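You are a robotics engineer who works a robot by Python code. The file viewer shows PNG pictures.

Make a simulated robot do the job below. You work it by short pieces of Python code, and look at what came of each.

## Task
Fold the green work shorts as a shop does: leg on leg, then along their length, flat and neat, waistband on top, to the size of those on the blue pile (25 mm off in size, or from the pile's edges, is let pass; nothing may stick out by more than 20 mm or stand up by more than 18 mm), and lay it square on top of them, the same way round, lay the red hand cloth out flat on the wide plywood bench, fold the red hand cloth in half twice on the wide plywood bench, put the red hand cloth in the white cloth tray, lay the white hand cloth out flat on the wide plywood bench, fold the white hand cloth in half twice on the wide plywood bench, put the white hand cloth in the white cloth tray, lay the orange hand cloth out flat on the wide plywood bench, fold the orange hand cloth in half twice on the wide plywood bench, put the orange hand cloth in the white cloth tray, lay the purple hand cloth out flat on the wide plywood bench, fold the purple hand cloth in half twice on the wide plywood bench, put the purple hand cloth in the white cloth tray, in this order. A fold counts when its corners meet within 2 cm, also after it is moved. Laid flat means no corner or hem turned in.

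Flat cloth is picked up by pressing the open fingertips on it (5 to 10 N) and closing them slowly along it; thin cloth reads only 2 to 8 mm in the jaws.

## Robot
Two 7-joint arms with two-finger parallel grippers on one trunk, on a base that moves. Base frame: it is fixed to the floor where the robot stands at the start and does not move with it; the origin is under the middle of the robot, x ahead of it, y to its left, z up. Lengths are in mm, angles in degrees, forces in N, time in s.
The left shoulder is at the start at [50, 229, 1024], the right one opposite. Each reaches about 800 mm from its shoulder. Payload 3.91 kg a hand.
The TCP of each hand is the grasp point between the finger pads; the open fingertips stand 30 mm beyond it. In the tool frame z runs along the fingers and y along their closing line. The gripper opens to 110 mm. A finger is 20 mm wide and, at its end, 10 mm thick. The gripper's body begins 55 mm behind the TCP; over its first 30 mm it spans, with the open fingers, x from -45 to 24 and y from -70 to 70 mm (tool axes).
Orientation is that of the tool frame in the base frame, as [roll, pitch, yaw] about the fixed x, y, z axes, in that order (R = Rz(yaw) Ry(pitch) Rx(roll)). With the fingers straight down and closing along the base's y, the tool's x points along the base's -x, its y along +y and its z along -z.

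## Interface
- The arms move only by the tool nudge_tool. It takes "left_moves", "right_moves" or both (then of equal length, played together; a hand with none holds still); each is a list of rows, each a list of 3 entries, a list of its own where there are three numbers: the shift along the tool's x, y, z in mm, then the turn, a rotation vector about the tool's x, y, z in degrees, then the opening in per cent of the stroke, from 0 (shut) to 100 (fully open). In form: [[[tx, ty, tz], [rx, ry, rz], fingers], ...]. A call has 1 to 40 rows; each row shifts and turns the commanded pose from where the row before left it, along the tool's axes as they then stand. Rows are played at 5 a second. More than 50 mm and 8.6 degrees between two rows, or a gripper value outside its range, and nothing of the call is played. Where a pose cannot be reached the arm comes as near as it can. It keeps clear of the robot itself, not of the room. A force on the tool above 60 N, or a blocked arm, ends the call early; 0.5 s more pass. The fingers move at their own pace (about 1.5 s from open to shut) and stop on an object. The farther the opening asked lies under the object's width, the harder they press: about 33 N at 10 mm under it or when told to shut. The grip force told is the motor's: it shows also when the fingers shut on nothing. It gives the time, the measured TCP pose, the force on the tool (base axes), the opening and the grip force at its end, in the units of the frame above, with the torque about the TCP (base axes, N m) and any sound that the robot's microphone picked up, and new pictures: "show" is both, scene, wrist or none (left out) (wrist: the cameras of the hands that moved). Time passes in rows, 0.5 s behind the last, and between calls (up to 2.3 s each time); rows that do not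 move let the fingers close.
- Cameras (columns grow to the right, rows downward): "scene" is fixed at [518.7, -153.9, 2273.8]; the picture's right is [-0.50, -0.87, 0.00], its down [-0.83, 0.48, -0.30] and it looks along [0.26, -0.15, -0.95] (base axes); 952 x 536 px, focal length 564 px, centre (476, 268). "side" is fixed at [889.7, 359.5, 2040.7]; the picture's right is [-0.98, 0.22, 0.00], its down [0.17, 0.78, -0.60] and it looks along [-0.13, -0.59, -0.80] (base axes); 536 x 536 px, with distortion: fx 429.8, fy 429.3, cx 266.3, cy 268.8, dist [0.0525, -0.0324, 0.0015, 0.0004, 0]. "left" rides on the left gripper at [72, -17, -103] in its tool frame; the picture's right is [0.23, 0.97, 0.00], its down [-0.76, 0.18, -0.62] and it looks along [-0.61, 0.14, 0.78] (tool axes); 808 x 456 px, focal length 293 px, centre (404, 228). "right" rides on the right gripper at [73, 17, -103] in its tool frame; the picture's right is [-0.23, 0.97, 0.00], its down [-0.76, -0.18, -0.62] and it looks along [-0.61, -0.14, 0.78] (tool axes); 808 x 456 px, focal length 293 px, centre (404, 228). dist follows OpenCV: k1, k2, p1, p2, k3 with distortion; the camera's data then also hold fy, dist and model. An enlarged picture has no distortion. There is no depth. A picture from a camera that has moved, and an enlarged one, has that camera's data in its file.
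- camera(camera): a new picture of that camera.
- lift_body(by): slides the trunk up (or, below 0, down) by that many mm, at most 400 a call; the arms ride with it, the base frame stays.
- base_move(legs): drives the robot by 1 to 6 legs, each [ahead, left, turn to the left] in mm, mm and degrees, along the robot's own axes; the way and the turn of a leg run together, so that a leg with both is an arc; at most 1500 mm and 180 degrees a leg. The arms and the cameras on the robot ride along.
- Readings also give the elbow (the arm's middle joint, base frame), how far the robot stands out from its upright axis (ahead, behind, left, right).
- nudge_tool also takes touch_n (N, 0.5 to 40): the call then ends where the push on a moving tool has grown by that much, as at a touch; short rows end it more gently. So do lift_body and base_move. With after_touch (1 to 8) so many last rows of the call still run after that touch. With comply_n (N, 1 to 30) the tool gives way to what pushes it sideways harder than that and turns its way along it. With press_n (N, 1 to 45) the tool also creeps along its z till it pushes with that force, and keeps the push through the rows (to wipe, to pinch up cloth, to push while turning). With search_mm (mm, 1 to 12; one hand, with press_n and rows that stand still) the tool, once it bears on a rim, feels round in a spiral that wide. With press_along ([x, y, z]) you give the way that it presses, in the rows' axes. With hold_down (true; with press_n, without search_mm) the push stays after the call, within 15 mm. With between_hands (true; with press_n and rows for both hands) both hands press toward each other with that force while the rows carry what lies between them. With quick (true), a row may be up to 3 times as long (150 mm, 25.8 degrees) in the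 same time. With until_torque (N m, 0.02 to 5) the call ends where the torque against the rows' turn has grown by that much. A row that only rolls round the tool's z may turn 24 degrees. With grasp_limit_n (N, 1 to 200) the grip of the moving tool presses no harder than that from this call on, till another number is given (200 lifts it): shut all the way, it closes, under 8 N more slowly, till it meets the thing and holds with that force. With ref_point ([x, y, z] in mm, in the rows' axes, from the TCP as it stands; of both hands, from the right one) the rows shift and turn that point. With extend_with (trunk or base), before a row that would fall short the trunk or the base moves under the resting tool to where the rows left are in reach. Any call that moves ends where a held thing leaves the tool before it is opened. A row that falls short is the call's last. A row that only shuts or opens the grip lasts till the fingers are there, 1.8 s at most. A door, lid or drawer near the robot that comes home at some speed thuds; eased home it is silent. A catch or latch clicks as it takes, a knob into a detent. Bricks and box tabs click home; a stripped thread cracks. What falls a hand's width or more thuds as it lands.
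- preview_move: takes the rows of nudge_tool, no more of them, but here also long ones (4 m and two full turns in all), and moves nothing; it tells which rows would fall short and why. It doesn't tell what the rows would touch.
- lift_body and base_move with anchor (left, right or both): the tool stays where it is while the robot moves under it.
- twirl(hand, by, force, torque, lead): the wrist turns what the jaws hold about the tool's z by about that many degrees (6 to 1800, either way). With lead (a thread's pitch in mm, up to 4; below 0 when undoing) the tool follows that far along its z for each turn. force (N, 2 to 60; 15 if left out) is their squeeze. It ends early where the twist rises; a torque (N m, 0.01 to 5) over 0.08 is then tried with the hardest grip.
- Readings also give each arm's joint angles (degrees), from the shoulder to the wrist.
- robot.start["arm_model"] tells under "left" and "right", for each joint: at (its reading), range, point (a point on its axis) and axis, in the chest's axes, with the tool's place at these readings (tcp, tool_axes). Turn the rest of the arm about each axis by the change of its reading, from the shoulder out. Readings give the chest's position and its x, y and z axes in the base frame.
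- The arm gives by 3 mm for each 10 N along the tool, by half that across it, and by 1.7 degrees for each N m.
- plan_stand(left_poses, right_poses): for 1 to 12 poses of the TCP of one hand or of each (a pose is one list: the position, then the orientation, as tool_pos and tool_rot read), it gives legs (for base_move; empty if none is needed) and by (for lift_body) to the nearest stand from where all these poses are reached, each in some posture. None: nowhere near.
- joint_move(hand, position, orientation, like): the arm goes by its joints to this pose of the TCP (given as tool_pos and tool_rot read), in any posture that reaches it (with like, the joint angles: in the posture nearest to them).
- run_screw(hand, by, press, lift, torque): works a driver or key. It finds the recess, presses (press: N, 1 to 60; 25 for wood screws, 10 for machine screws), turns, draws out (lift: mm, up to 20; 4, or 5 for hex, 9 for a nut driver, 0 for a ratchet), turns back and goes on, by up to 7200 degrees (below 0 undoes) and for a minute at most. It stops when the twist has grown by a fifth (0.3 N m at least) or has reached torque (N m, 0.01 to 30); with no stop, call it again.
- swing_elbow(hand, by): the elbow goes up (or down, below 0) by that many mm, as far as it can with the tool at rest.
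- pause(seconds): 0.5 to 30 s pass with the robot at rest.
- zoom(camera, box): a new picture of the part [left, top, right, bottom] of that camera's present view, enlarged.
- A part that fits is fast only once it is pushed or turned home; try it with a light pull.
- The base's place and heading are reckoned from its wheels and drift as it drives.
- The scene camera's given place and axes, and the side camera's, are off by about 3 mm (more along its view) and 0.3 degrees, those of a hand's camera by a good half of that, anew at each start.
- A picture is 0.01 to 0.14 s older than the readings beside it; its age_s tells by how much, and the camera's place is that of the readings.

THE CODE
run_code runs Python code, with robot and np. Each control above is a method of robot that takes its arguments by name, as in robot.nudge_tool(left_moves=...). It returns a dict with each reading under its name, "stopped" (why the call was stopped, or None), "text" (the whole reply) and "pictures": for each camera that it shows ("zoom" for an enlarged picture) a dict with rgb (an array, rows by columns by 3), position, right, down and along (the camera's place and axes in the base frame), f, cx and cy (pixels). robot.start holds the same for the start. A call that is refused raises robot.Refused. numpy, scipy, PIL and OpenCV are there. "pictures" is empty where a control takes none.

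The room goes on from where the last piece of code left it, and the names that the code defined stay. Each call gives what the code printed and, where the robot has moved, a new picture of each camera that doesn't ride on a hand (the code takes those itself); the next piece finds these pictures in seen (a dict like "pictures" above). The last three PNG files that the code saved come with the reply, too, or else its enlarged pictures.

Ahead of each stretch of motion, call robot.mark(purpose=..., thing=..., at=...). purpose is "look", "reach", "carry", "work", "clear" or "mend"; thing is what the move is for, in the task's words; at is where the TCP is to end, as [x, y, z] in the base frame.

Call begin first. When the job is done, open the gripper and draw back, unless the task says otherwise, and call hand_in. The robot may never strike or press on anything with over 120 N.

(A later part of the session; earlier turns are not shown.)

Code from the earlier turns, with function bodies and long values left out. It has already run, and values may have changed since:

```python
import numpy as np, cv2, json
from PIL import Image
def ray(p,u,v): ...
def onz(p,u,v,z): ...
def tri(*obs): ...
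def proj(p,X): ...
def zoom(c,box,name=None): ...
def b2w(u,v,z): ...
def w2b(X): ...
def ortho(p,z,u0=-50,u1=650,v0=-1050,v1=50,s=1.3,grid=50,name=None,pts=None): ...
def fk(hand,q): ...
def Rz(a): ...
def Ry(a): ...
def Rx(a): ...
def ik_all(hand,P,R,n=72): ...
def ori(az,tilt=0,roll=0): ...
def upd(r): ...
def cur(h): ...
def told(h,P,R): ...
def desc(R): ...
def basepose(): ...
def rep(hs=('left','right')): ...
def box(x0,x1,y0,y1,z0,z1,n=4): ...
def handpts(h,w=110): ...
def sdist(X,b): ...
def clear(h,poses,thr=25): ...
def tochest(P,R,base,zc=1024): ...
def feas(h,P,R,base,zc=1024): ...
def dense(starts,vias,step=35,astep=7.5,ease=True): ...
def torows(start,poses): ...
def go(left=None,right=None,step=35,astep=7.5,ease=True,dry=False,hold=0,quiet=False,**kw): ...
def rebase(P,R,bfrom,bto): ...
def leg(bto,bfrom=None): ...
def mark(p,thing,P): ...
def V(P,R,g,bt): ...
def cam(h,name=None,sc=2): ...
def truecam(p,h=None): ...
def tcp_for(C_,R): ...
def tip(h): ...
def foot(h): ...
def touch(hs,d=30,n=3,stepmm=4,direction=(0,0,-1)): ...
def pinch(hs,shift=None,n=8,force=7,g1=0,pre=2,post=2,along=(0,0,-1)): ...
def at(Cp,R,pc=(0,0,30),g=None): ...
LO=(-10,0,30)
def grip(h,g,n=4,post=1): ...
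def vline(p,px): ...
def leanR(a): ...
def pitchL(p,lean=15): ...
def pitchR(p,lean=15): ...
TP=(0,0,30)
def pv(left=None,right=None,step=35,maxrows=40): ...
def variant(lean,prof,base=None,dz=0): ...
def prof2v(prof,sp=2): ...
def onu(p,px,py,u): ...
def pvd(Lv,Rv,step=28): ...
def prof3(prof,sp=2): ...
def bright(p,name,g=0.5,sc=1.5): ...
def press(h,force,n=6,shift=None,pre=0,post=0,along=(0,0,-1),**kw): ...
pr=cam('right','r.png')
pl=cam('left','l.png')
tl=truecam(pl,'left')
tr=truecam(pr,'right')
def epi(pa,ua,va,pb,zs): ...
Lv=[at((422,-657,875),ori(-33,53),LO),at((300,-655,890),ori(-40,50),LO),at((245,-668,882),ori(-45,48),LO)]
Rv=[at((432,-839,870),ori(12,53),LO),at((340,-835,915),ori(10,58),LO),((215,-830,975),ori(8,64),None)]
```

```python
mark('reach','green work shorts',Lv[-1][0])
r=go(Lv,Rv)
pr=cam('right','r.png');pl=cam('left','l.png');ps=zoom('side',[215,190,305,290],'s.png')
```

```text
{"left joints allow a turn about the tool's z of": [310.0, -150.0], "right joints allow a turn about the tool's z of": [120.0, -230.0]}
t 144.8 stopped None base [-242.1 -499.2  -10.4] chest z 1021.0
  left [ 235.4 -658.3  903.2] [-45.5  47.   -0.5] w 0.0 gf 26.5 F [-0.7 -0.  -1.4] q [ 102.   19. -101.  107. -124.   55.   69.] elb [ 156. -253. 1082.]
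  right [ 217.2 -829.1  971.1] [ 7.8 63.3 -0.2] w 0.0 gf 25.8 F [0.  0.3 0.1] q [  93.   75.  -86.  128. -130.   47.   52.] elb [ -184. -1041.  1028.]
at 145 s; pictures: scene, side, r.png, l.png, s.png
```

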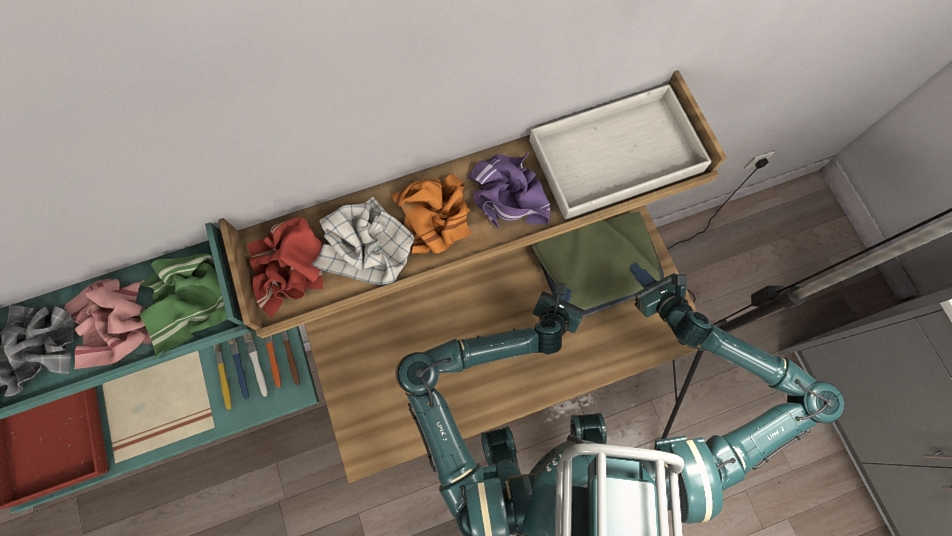

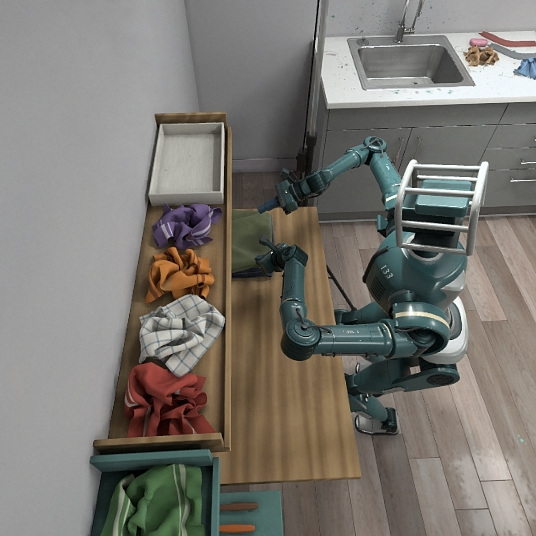

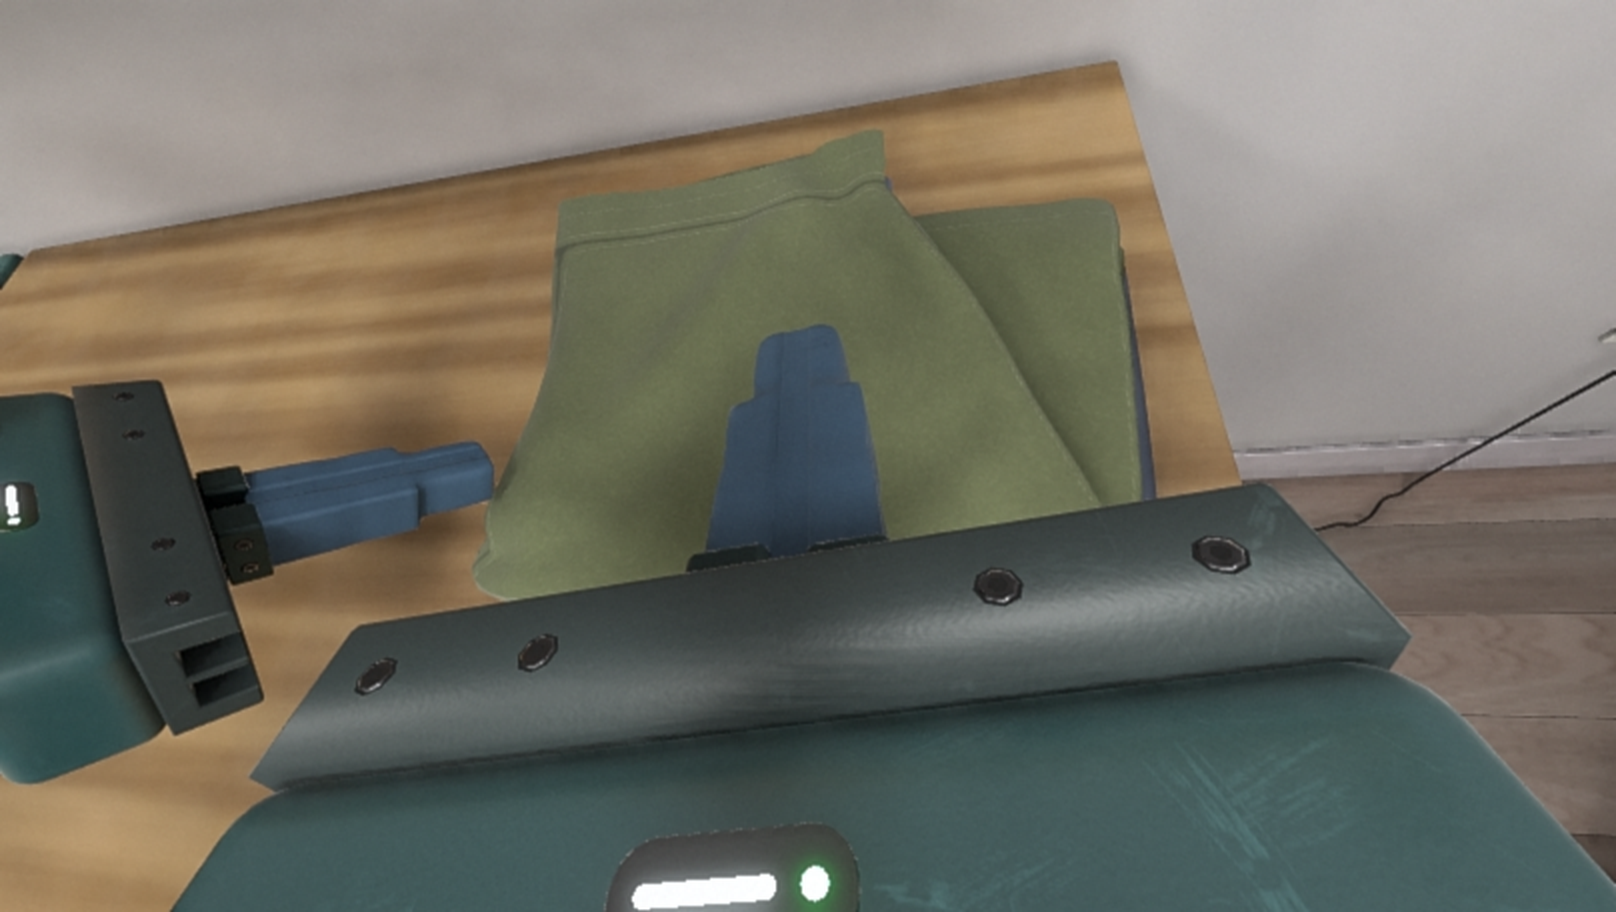

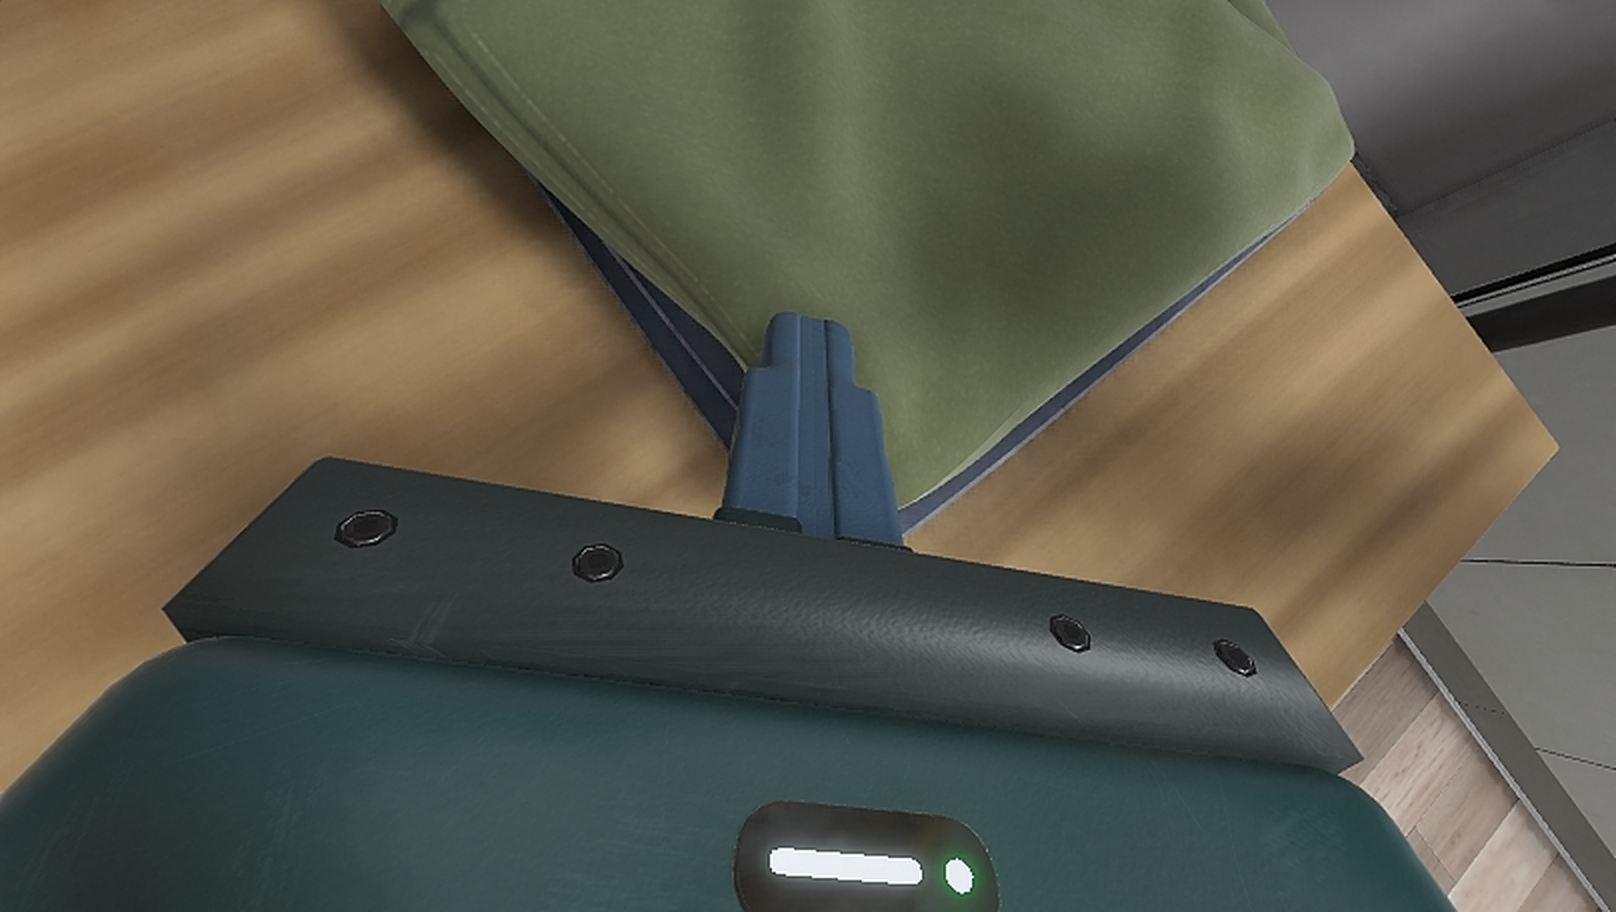

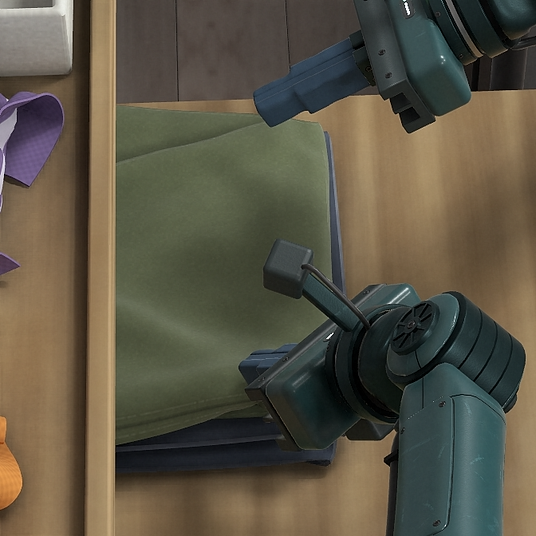

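```python
mark('work','green work shorts',(232,-660,860))
r=go([at((238,-672,846),ori(-45,47),LO)],step=25,quiet=True)
r=press('left',14,n=7)
pr=cam('right','r.png');pl=cam('left','l.png');ps=zoom('side',[215,190,305,290],'s.png')
```

```text
{"left joints allow a turn about the tool's z of": [310.0, -150.0]}
left low edge [ 238.3 -671.7  840.6] {'left_mean force': [0.6, 1.24, 10.21], 'right_mean force': [0.0, 0.23, 0.23]}
at 147 s; pictures: scene, side, r.png, l.png, s.png
```

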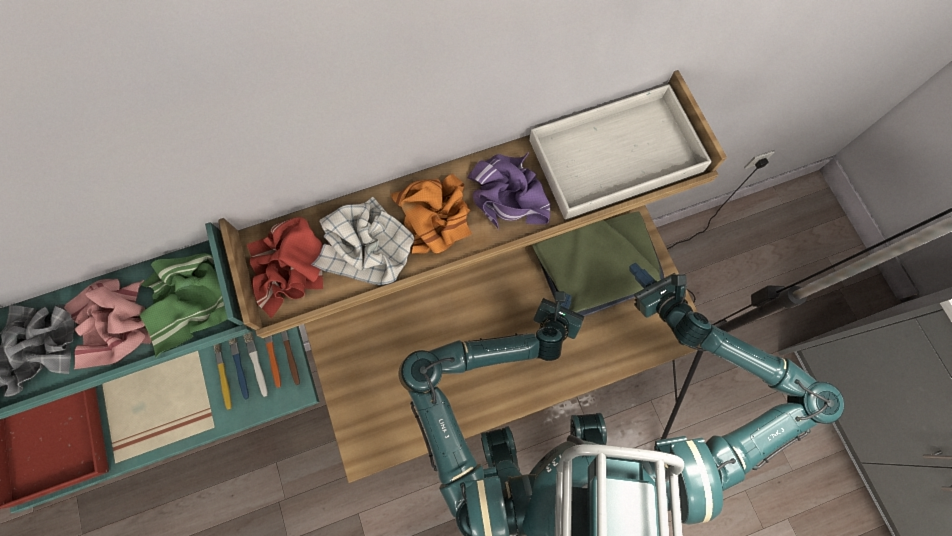

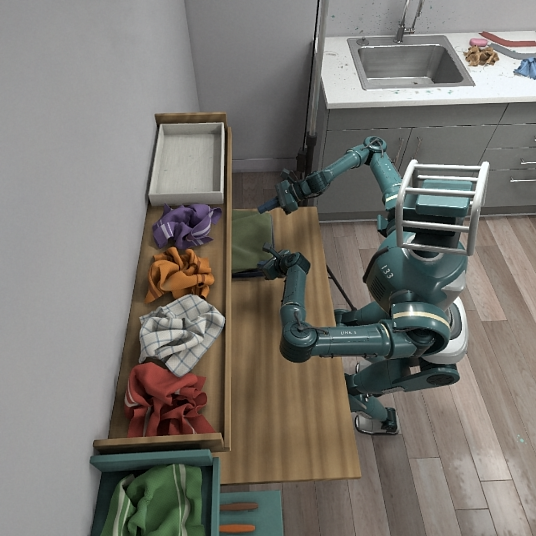

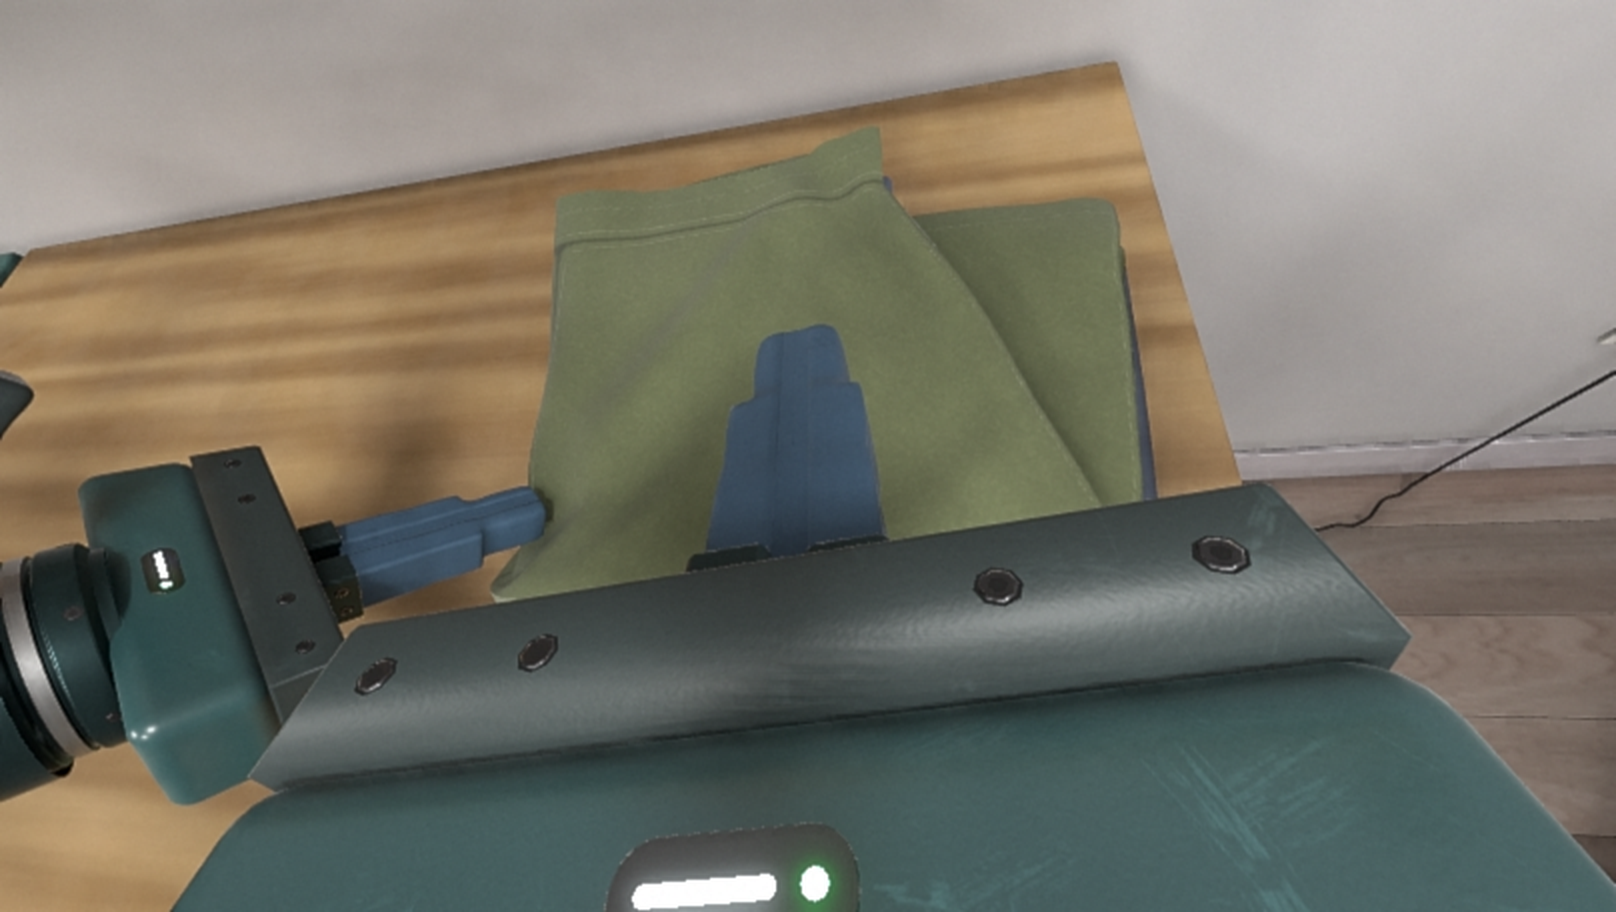

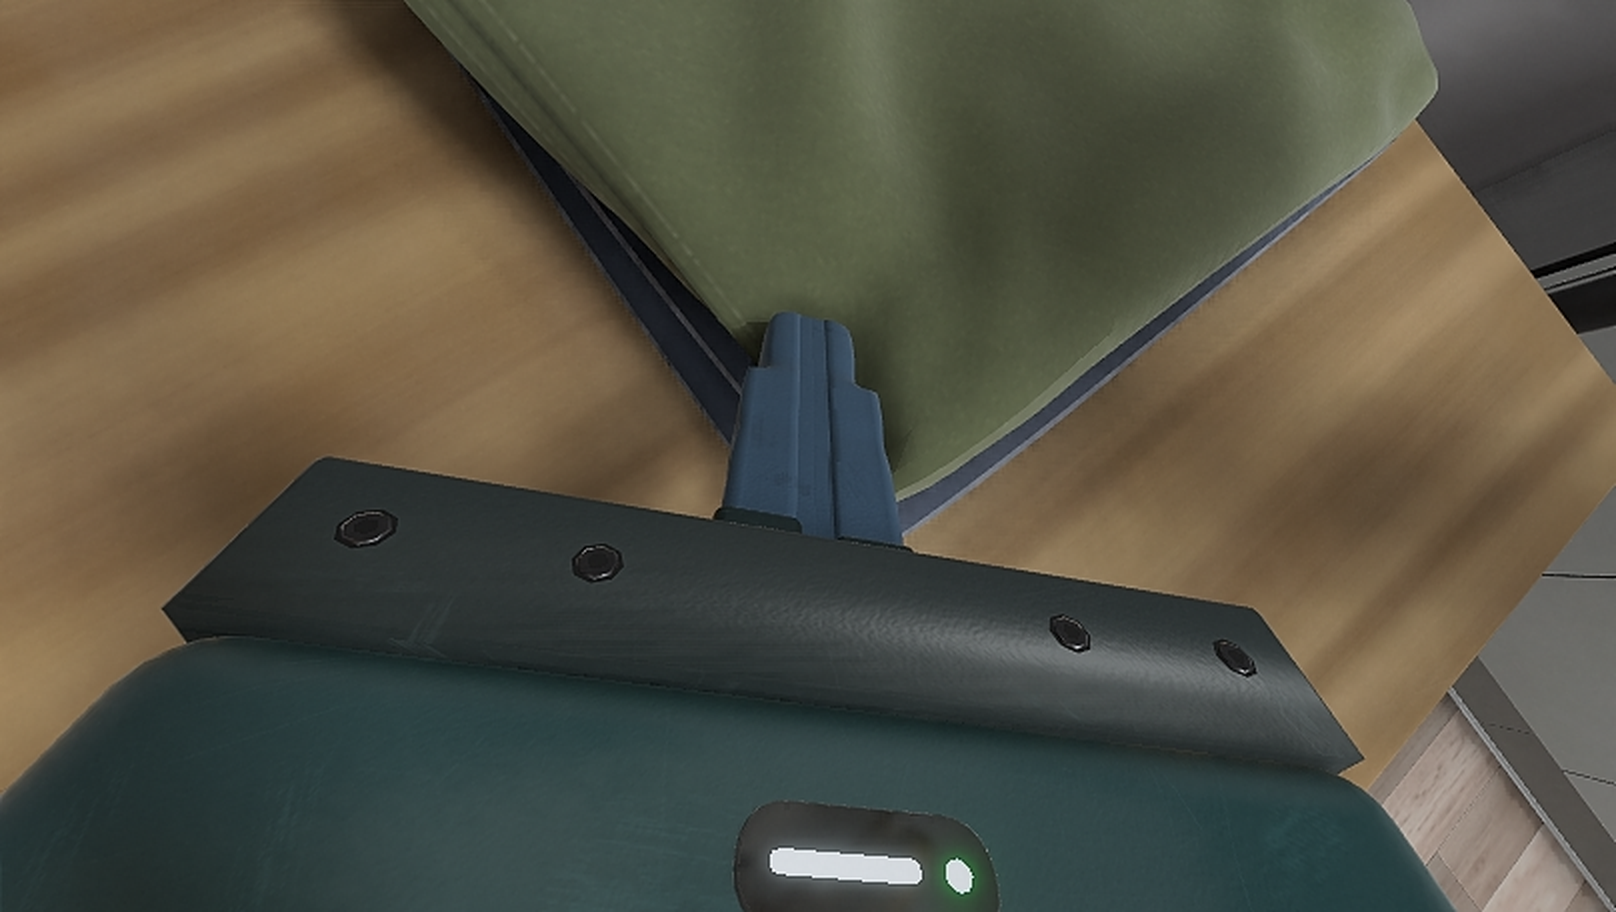

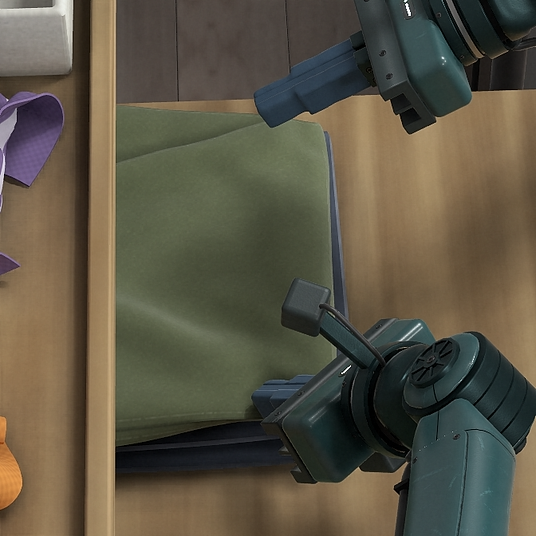

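```python
Lv=[at((232,-664,872),ori(-45,48),LO),at((280,-590,880),ori(-55,64),TP),at((345,-540,862),ori(-62,74),TP)]
D=go(Lv,dry=True)
mark('clear','green work shorts',Lv[-1][0])
r=go(Lv)
pr=cam('right','r.png');pl=cam('left','l.png');ps=zoom('side',[215,190,305,290],'s.png')
```

```text
rows 8 {'left': {('body', 'bench'): (23, 7)}}
every row is in reach
{"left joints allow a turn about the tool's z of": [240.0, -180.0]}
t 149.1 stopped None base [-242.1 -499.2  -10.4] chest z 1022.0
  left [ 331.1 -514.4  863.7] [-62.2  72.8   0.1] w 0.0 gf 25.8 F [-1.3  0.2 -1.9] q [  88.   50. -105.  102. -134.    1.   39.] elb [ 103.  -98. 1007.]
at 149 s; pictures: scene, side, r.png, l.png, s.png
```

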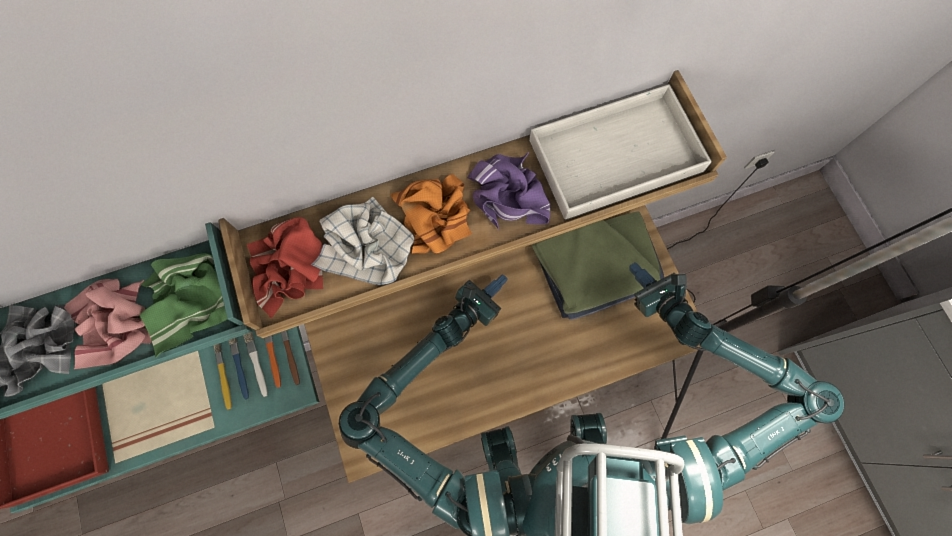

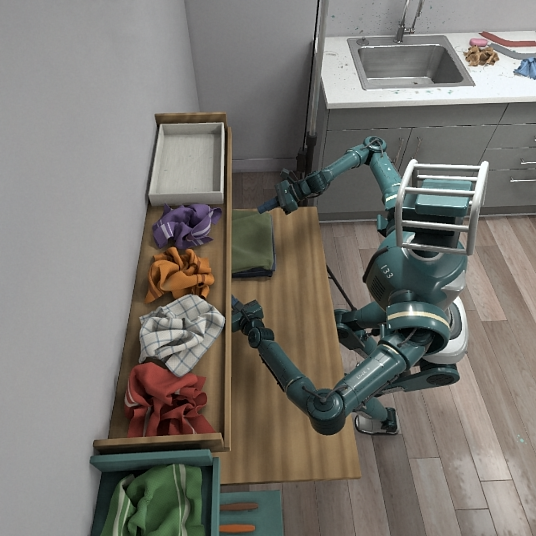

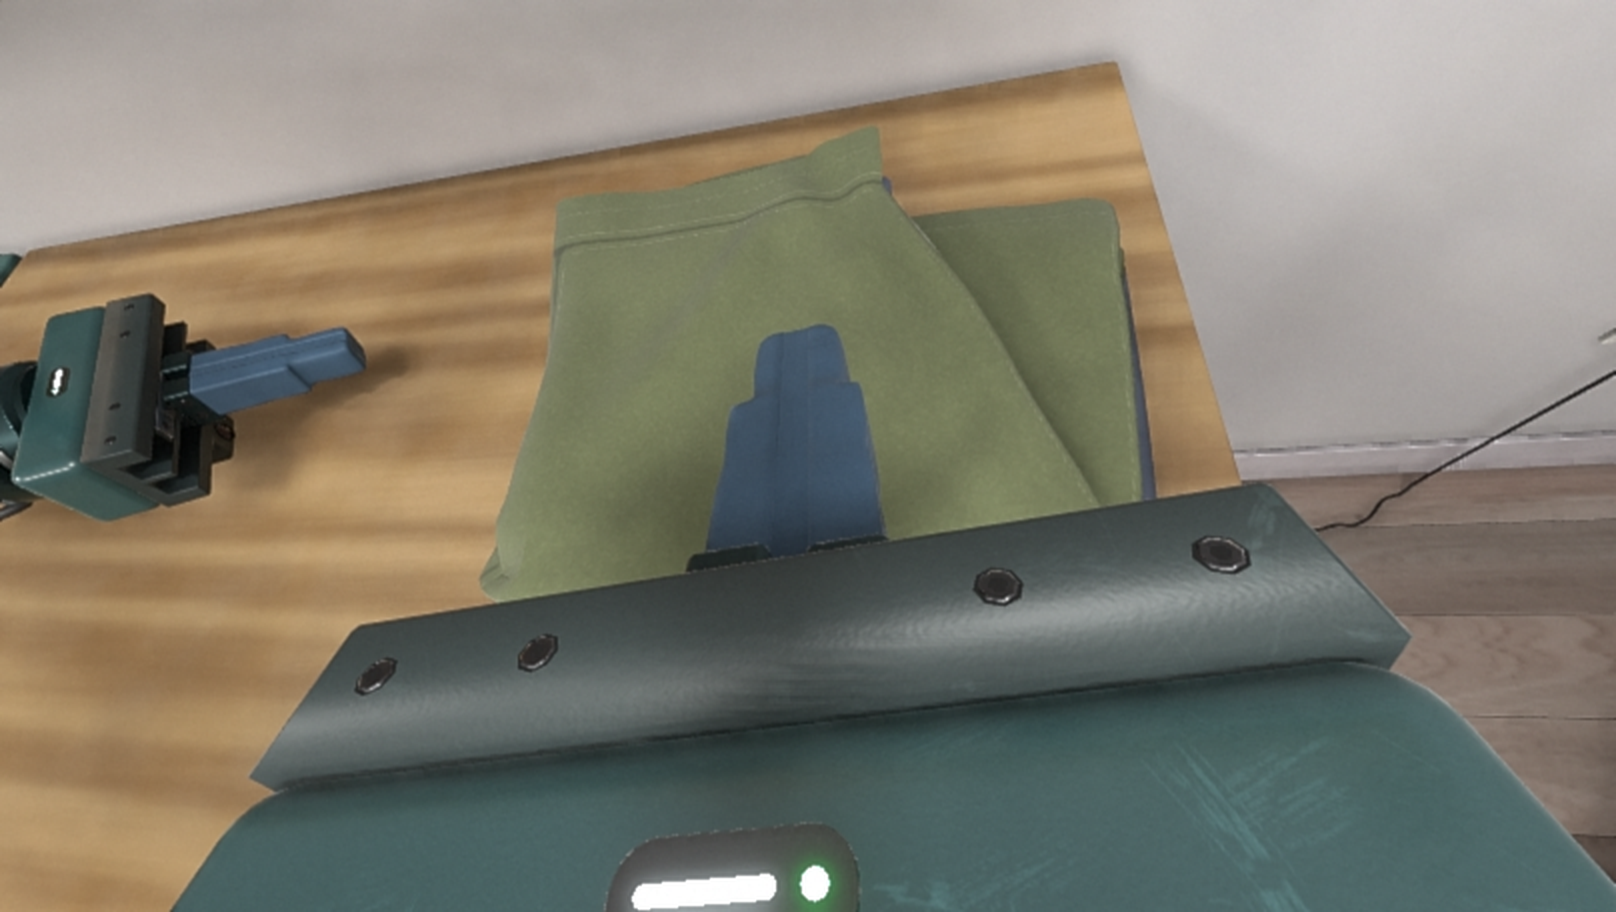

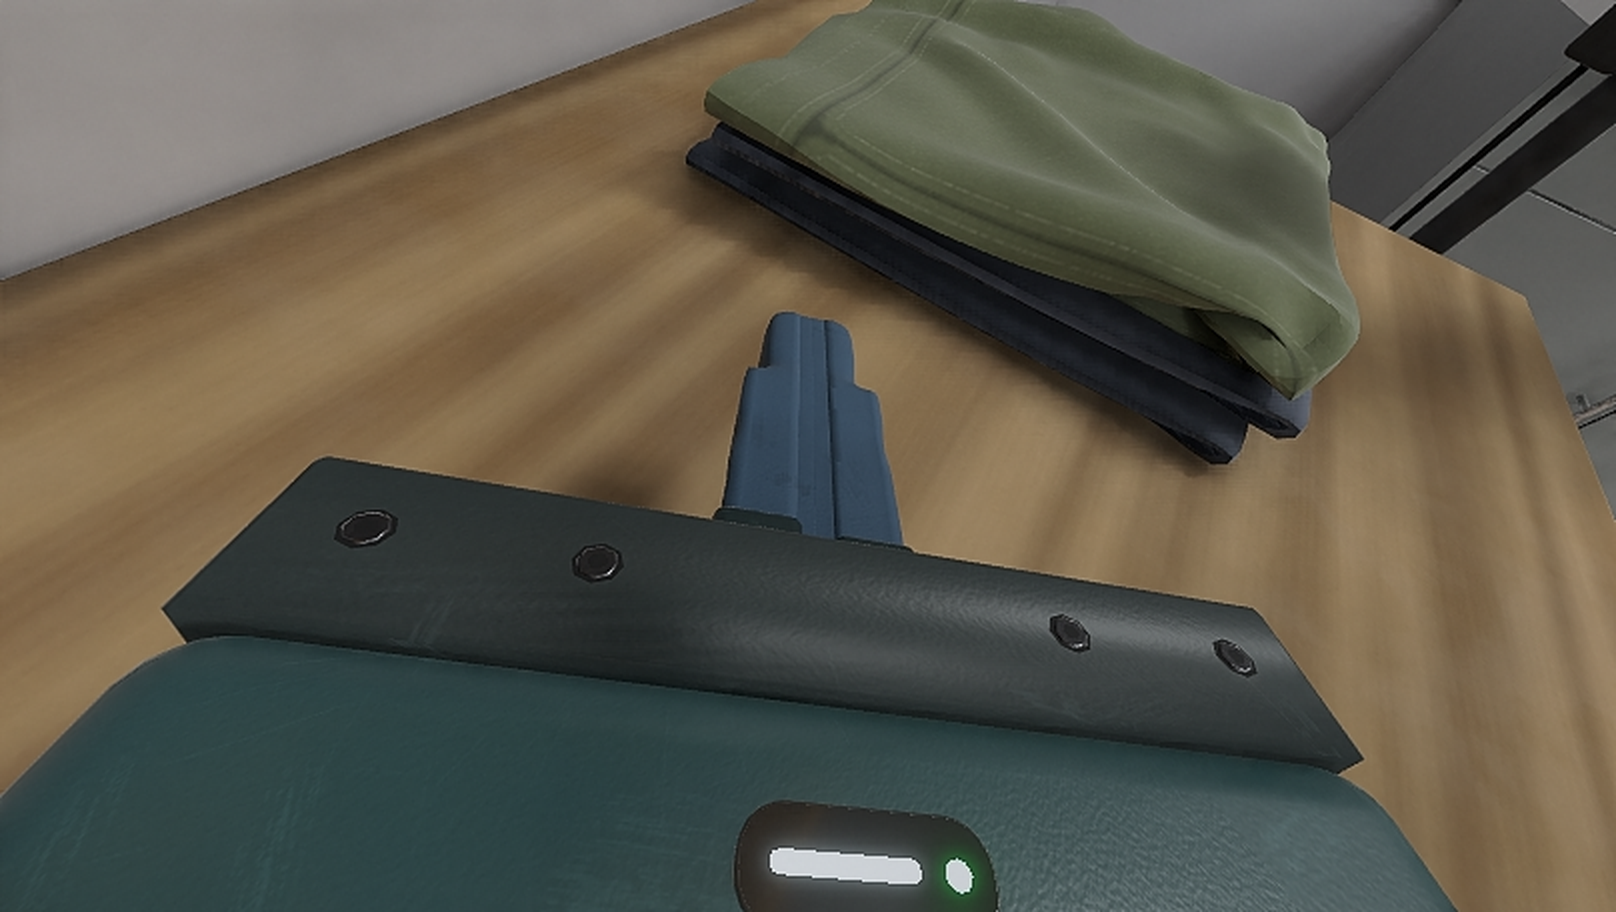

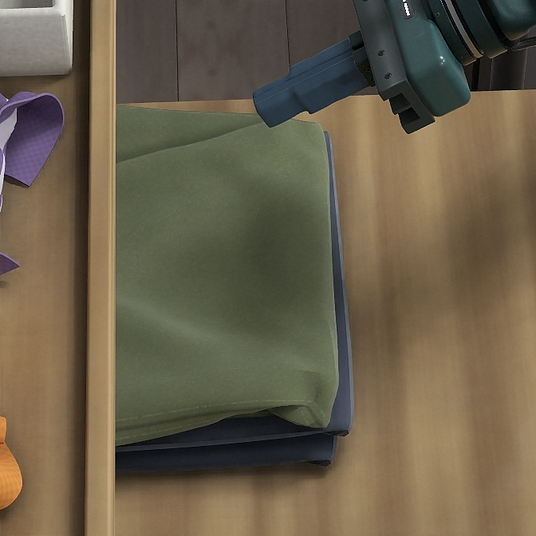

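```python
def tiles(camname,box,nx,ny,h=None):
    out=[]
    xs=np.linspace(box[0],box[2],nx+1);ys=np.linspace(box[1],box[3],ny+1)
    for i in range(nx):
        for j in range(ny):
            p=robot.zoom(camera=camname,box=[float(xs[i]),float(ys[j]),float(xs[i+1]),float(ys[j+1])])['pictures']['zoom']
            out.append(truecam(p,h) if h else p)
    return out
TR=tiles('right',[230,55,590,310],2,2,'right')
TL=tiles('left',[340,0,690,205],2,2,'left')
TS=tiles('scene',[525,205,675,325],1,1)
TD=tiles('side',[225,200,285,285],1,1)
print([t['rgb'].shape for t in TR+TL+TS+TD])
def mosaic(T,z,u0,u1,v0,v1,s):
    H=int((u1-u0)*s);W=int((v1-v0)*s)
    U,V=np.meshgrid(u1-np.arange(H)/s,v1-np.arange(W)/s,indexing='ij')
    X=b2w(U,V,np.full_like(U,z) if np.isscalar(z) else z)
    acc=np.zeros((H,W,3),np.float32);ok=np.zeros((H,W),bool)
    for p in T:
        px=proj(p,X).astype(np.float32);h,w=p['rgb'].shape[:2]
        m=(px[...,0]>1)&(px[...,0]<w-1)&(px[...,1]>1)&(px[...,1]<h-1)&~ok
        im=cv2.remap(p['rgb'],px[...,0]-0.5,px[...,1]-0.5,cv2.INTER_LINEAR)
        acc[m]=im[m];ok|=m
    return acc,ok
def bp(im,ok,s1,s2):
    g=np.log(im.mean(2)+5).astype(np.float32);o=ok.astype(np.float32)
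    f=lambda x,s:cv2.GaussianBlur(x*o,(0,0),s)/(cv2.GaussianBlur(o,(0,0),s)+1e-6)
    return np.clip((f(g,s1)-f(g,s2))*o,-0.03,0.03)
def sweep(A,B,zs,box=(180,480,-980,-630),s=1.5,s1=1.0,s2=4,win=14):
    C=[]
    for z in zs:
        a,oa=mosaic(A,z,*box,s);b,ob=mosaic(B,z,*box,s)
        ga=(a[...,1]>a[...,0]*1.02)&(a[...,1]>a[...,2]*1.1)&oa;gb=(b[...,1]>b[...,0]*1.02)&(b[...,1]>b[...,2]*1.1)&ob
        ga=cv2.erode(ga.astype(np.uint8),np.ones((3,3)))>0;gb=cv2.erode(gb.astype(np.uint8),np.ones((3,3)))>0
        x=bp(a,ga,s1,s2);y=bp(b,gb,s1,s2);G=lambda q:cv2.GaussianBlur(q.astype(np.float32),(0,0),win)
        m=(ga&gb)
        C.append(G(x*y*m)/np.sqrt(G(x*x*m)*G(y*y*m)+1e-12)*np.minimum(1,G(m)*2))
    return np.array(C)
zs=np.arange(825,880,1.0)
C1=sweep(TR,TL,zs);C2=sweep(TR,TS,zs);C3=sweep(TS,TD,zs)
def showh(Cs,name,box=(180,480,-980,-630),s=1.5):
    ims=[]
    for C in Cs:
        Z=zs[C.argmax(0)];q=C.max(0)
        im=cv2.applyColorMap(((Z-825)/55*255).astype(np.uint8),cv2.COLORMAP_JET)[...,::-1].copy()
        im[q<0.2]=0
        for y in range(20,Z.shape[0],35):
            for x in range(20,Z.shape[1],45):
                if q[y,x]>0.2: cv2.putText(im,'%d'%Z[y,x],(x-14,y+4),cv2.FONT_HERSHEY_SIMPLEX,0.4,(255,255,255),1)
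        ims.append(im)
    Image.fromarray(np.hstack(ims)).save(name)
showh([C1,C2,C3],'h.png')
Image.fromarray(np.hstack([mosaic(T,848,180,480,-980,-630,1.5)[0] for T in (TR,TL,TS)]).astype(np.uint8)).save('m.png')
```

```text
[(456, 808, 3), (456, 808, 3), (456, 808, 3), (456, 808, 3), (456, 808, 3), (456, 808, 3), (456, 808, 3), (456, 808, 3), (536, 952, 3), (536, 536, 3)]
at 149 s; pictures: h.png, m.png
```

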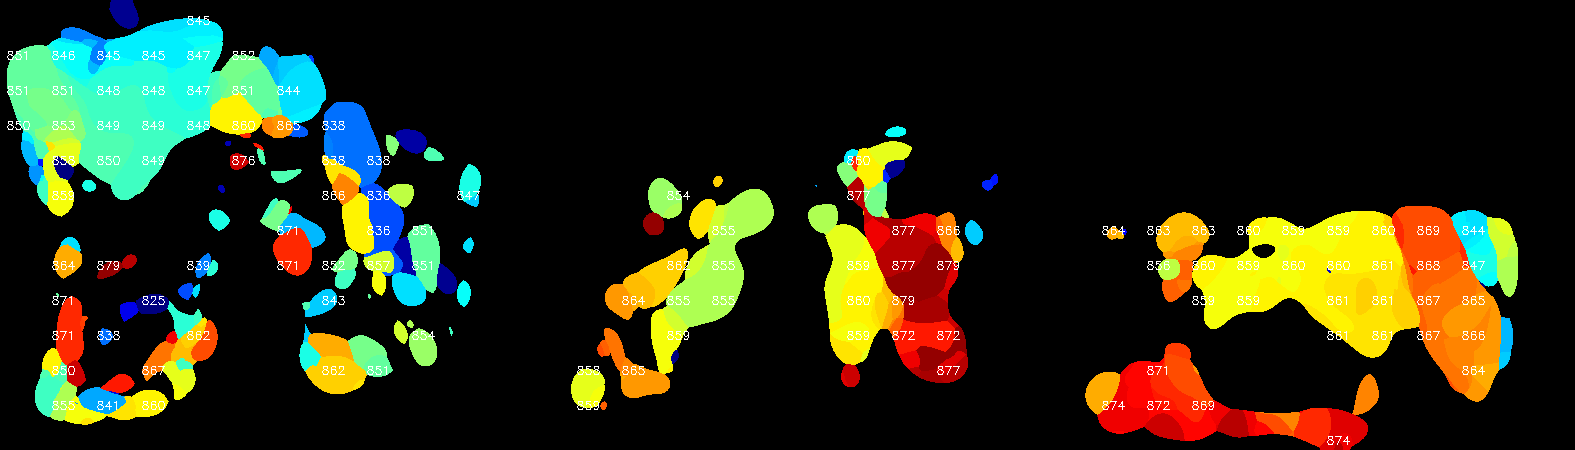

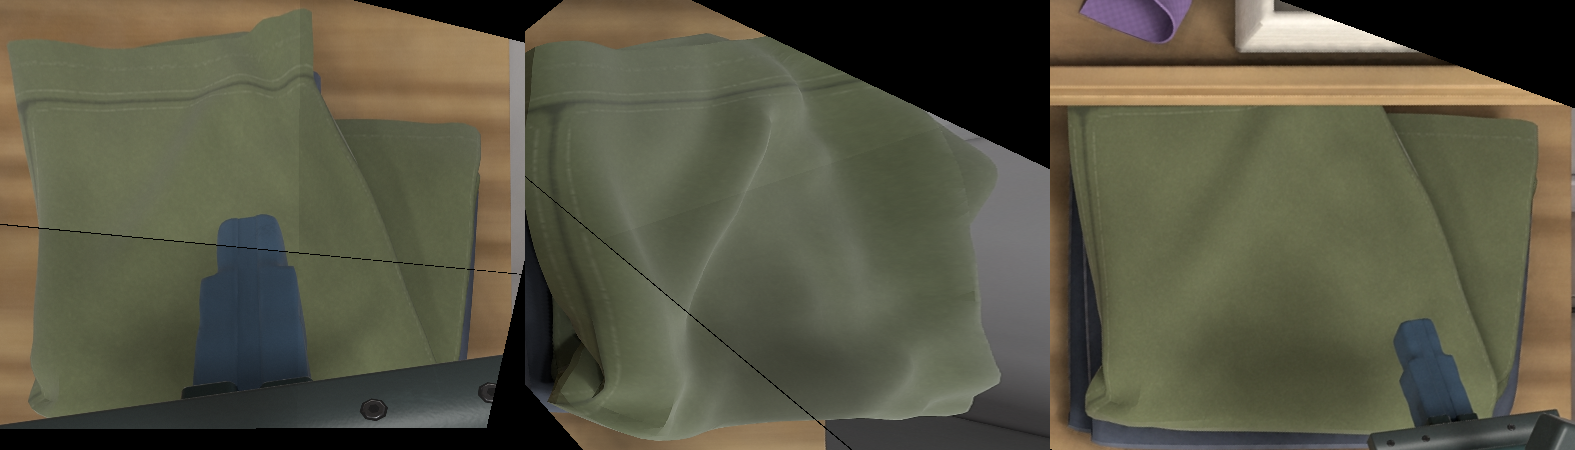

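```python
zr=zoom('right',[380,50,480,115],'zr.png');zl=zoom('left',[540,90,700,240],'zl.png')
tr=truecam(pr,'right');tl=truecam(pl,'left')
print(w2b(np.array(tr['position'])),w2b(np.array(tl['position'])))
for z in (840,850,855,860,865,870): print(z,w2b(onz(tr,877/2,127/2,z)),w2b(onz(tr,881/2,178/2,z)))
# ridge silhouette from left camera
for px in [(1290,290),(1320,300),(1352,310),(1240,260),(1200,225),(1100,150)]:
    print(px,[w2b(onz(tl,px[0]/2,px[1]/2,z)).round() for z in (850,860,870)])
```

```text
[ 160.3 -854.1 1083.2] [ 309.2 -438.5  962.7]
840 [ 483.7 -835.9  840. ] [ 441.1 -837.6  840. ]
850 [ 470.4 -836.7  850. ] [ 429.5 -838.3  850. ]
855 [ 463.7 -837.1  855. ] [ 423.7 -838.6  855. ]
860 [ 457.1 -837.4  860. ] [ 418.  -838.9  860. ]
865 [ 450.4 -837.8  865. ] [ 412.2 -839.3  865. ]
870 [ 443.8 -838.2  870. ] [ 406.4 -839.6  870. ]
(1290, 290) [array([ 218., -713.,  850.]), array([ 226., -689.,  860.]), array([ 234., -665.,  870.])]
(1320, 300) [array([ 205., -718.,  850.]), array([ 215., -693.,  860.]), array([ 224., -668.,  870.])]
(1352, 310) [array([ 192., -723.,  850.]), array([ 202., -698.,  860.]), array([ 213., -673.,  870.])]
(1240, 260) [array([ 240., -716.,  850.]), array([ 246., -692.,  860.]), array([ 252., -667.,  870.])]
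(1200, 225) [array([ 259., -728.,  850.]), array([ 263., -702.,  860.]), array([ 268., -677.,  870.])]
(1100, 150) [array([ 312., -749.,  850.]), array([ 311., -721.,  860.]), array([ 311., -694.,  870.])]
at 149 s; pictures: zr.png, zl.png
```

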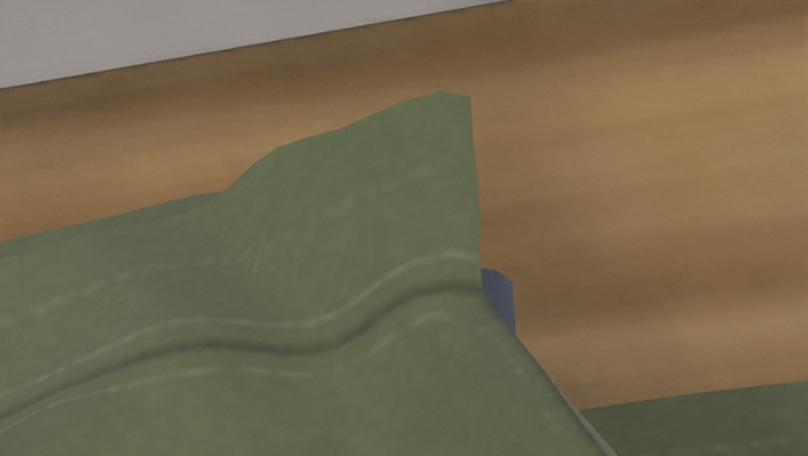

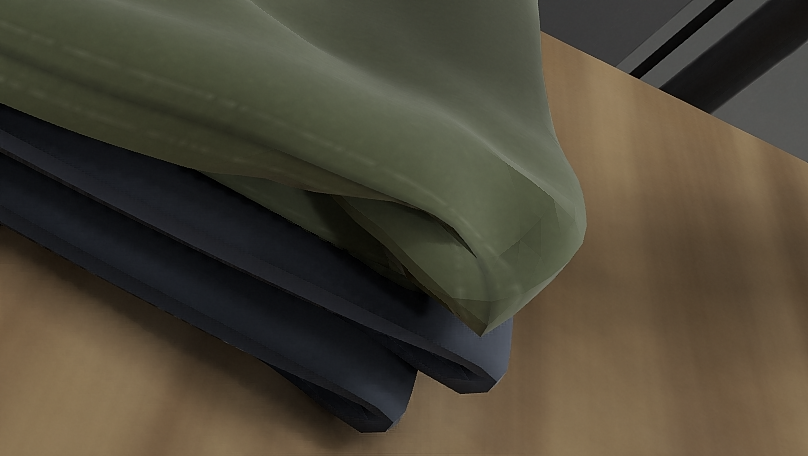

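```python
Rv=[at((218,-720,905),ori(12,30),TP,16),at((213,-683,872),ori(5,15),TP,16),at((213,-683,848),ori(5,15),TP,16)]
D=go(right=Rv,dry=True)
mark('work','green work shorts',Rv[-1][0])
r=go(right=Rv,step=[35,30,15])
r=press('right',16,n=10)
pl=cam('left','l.png');zl=zoom('left',[540,90,700,240],'zl.png');pr=cam('right','r.png')
```

```text
rows 9 {'right': {('fing', 'pile'): (20, 8)}}
every row is in reach
{"right joints allow a turn about the tool's z of": [110.0, -230.0]}
t 151.6 stopped None base [-242.1 -499.2  -10.4] chest z 1022.2
  right [ 204.8 -683.3  877.6] [ 5.3 14.7  0.4] w 17.8 gf 0.0 F [-0.2 -0.   0.4] q [ 97.  36. -91. 108. -96.  83.  58.] elb [  -1. -943. 1053.]
right low edge [ 203.7 -683.7  834.8] {'left_mean force': [-0.91, 0.94, -1.83], 'right_mean force': [0.29, 0.67, 10.47]}
at 154 s; pictures: scene, side, l.png, zl.png, r.png
```

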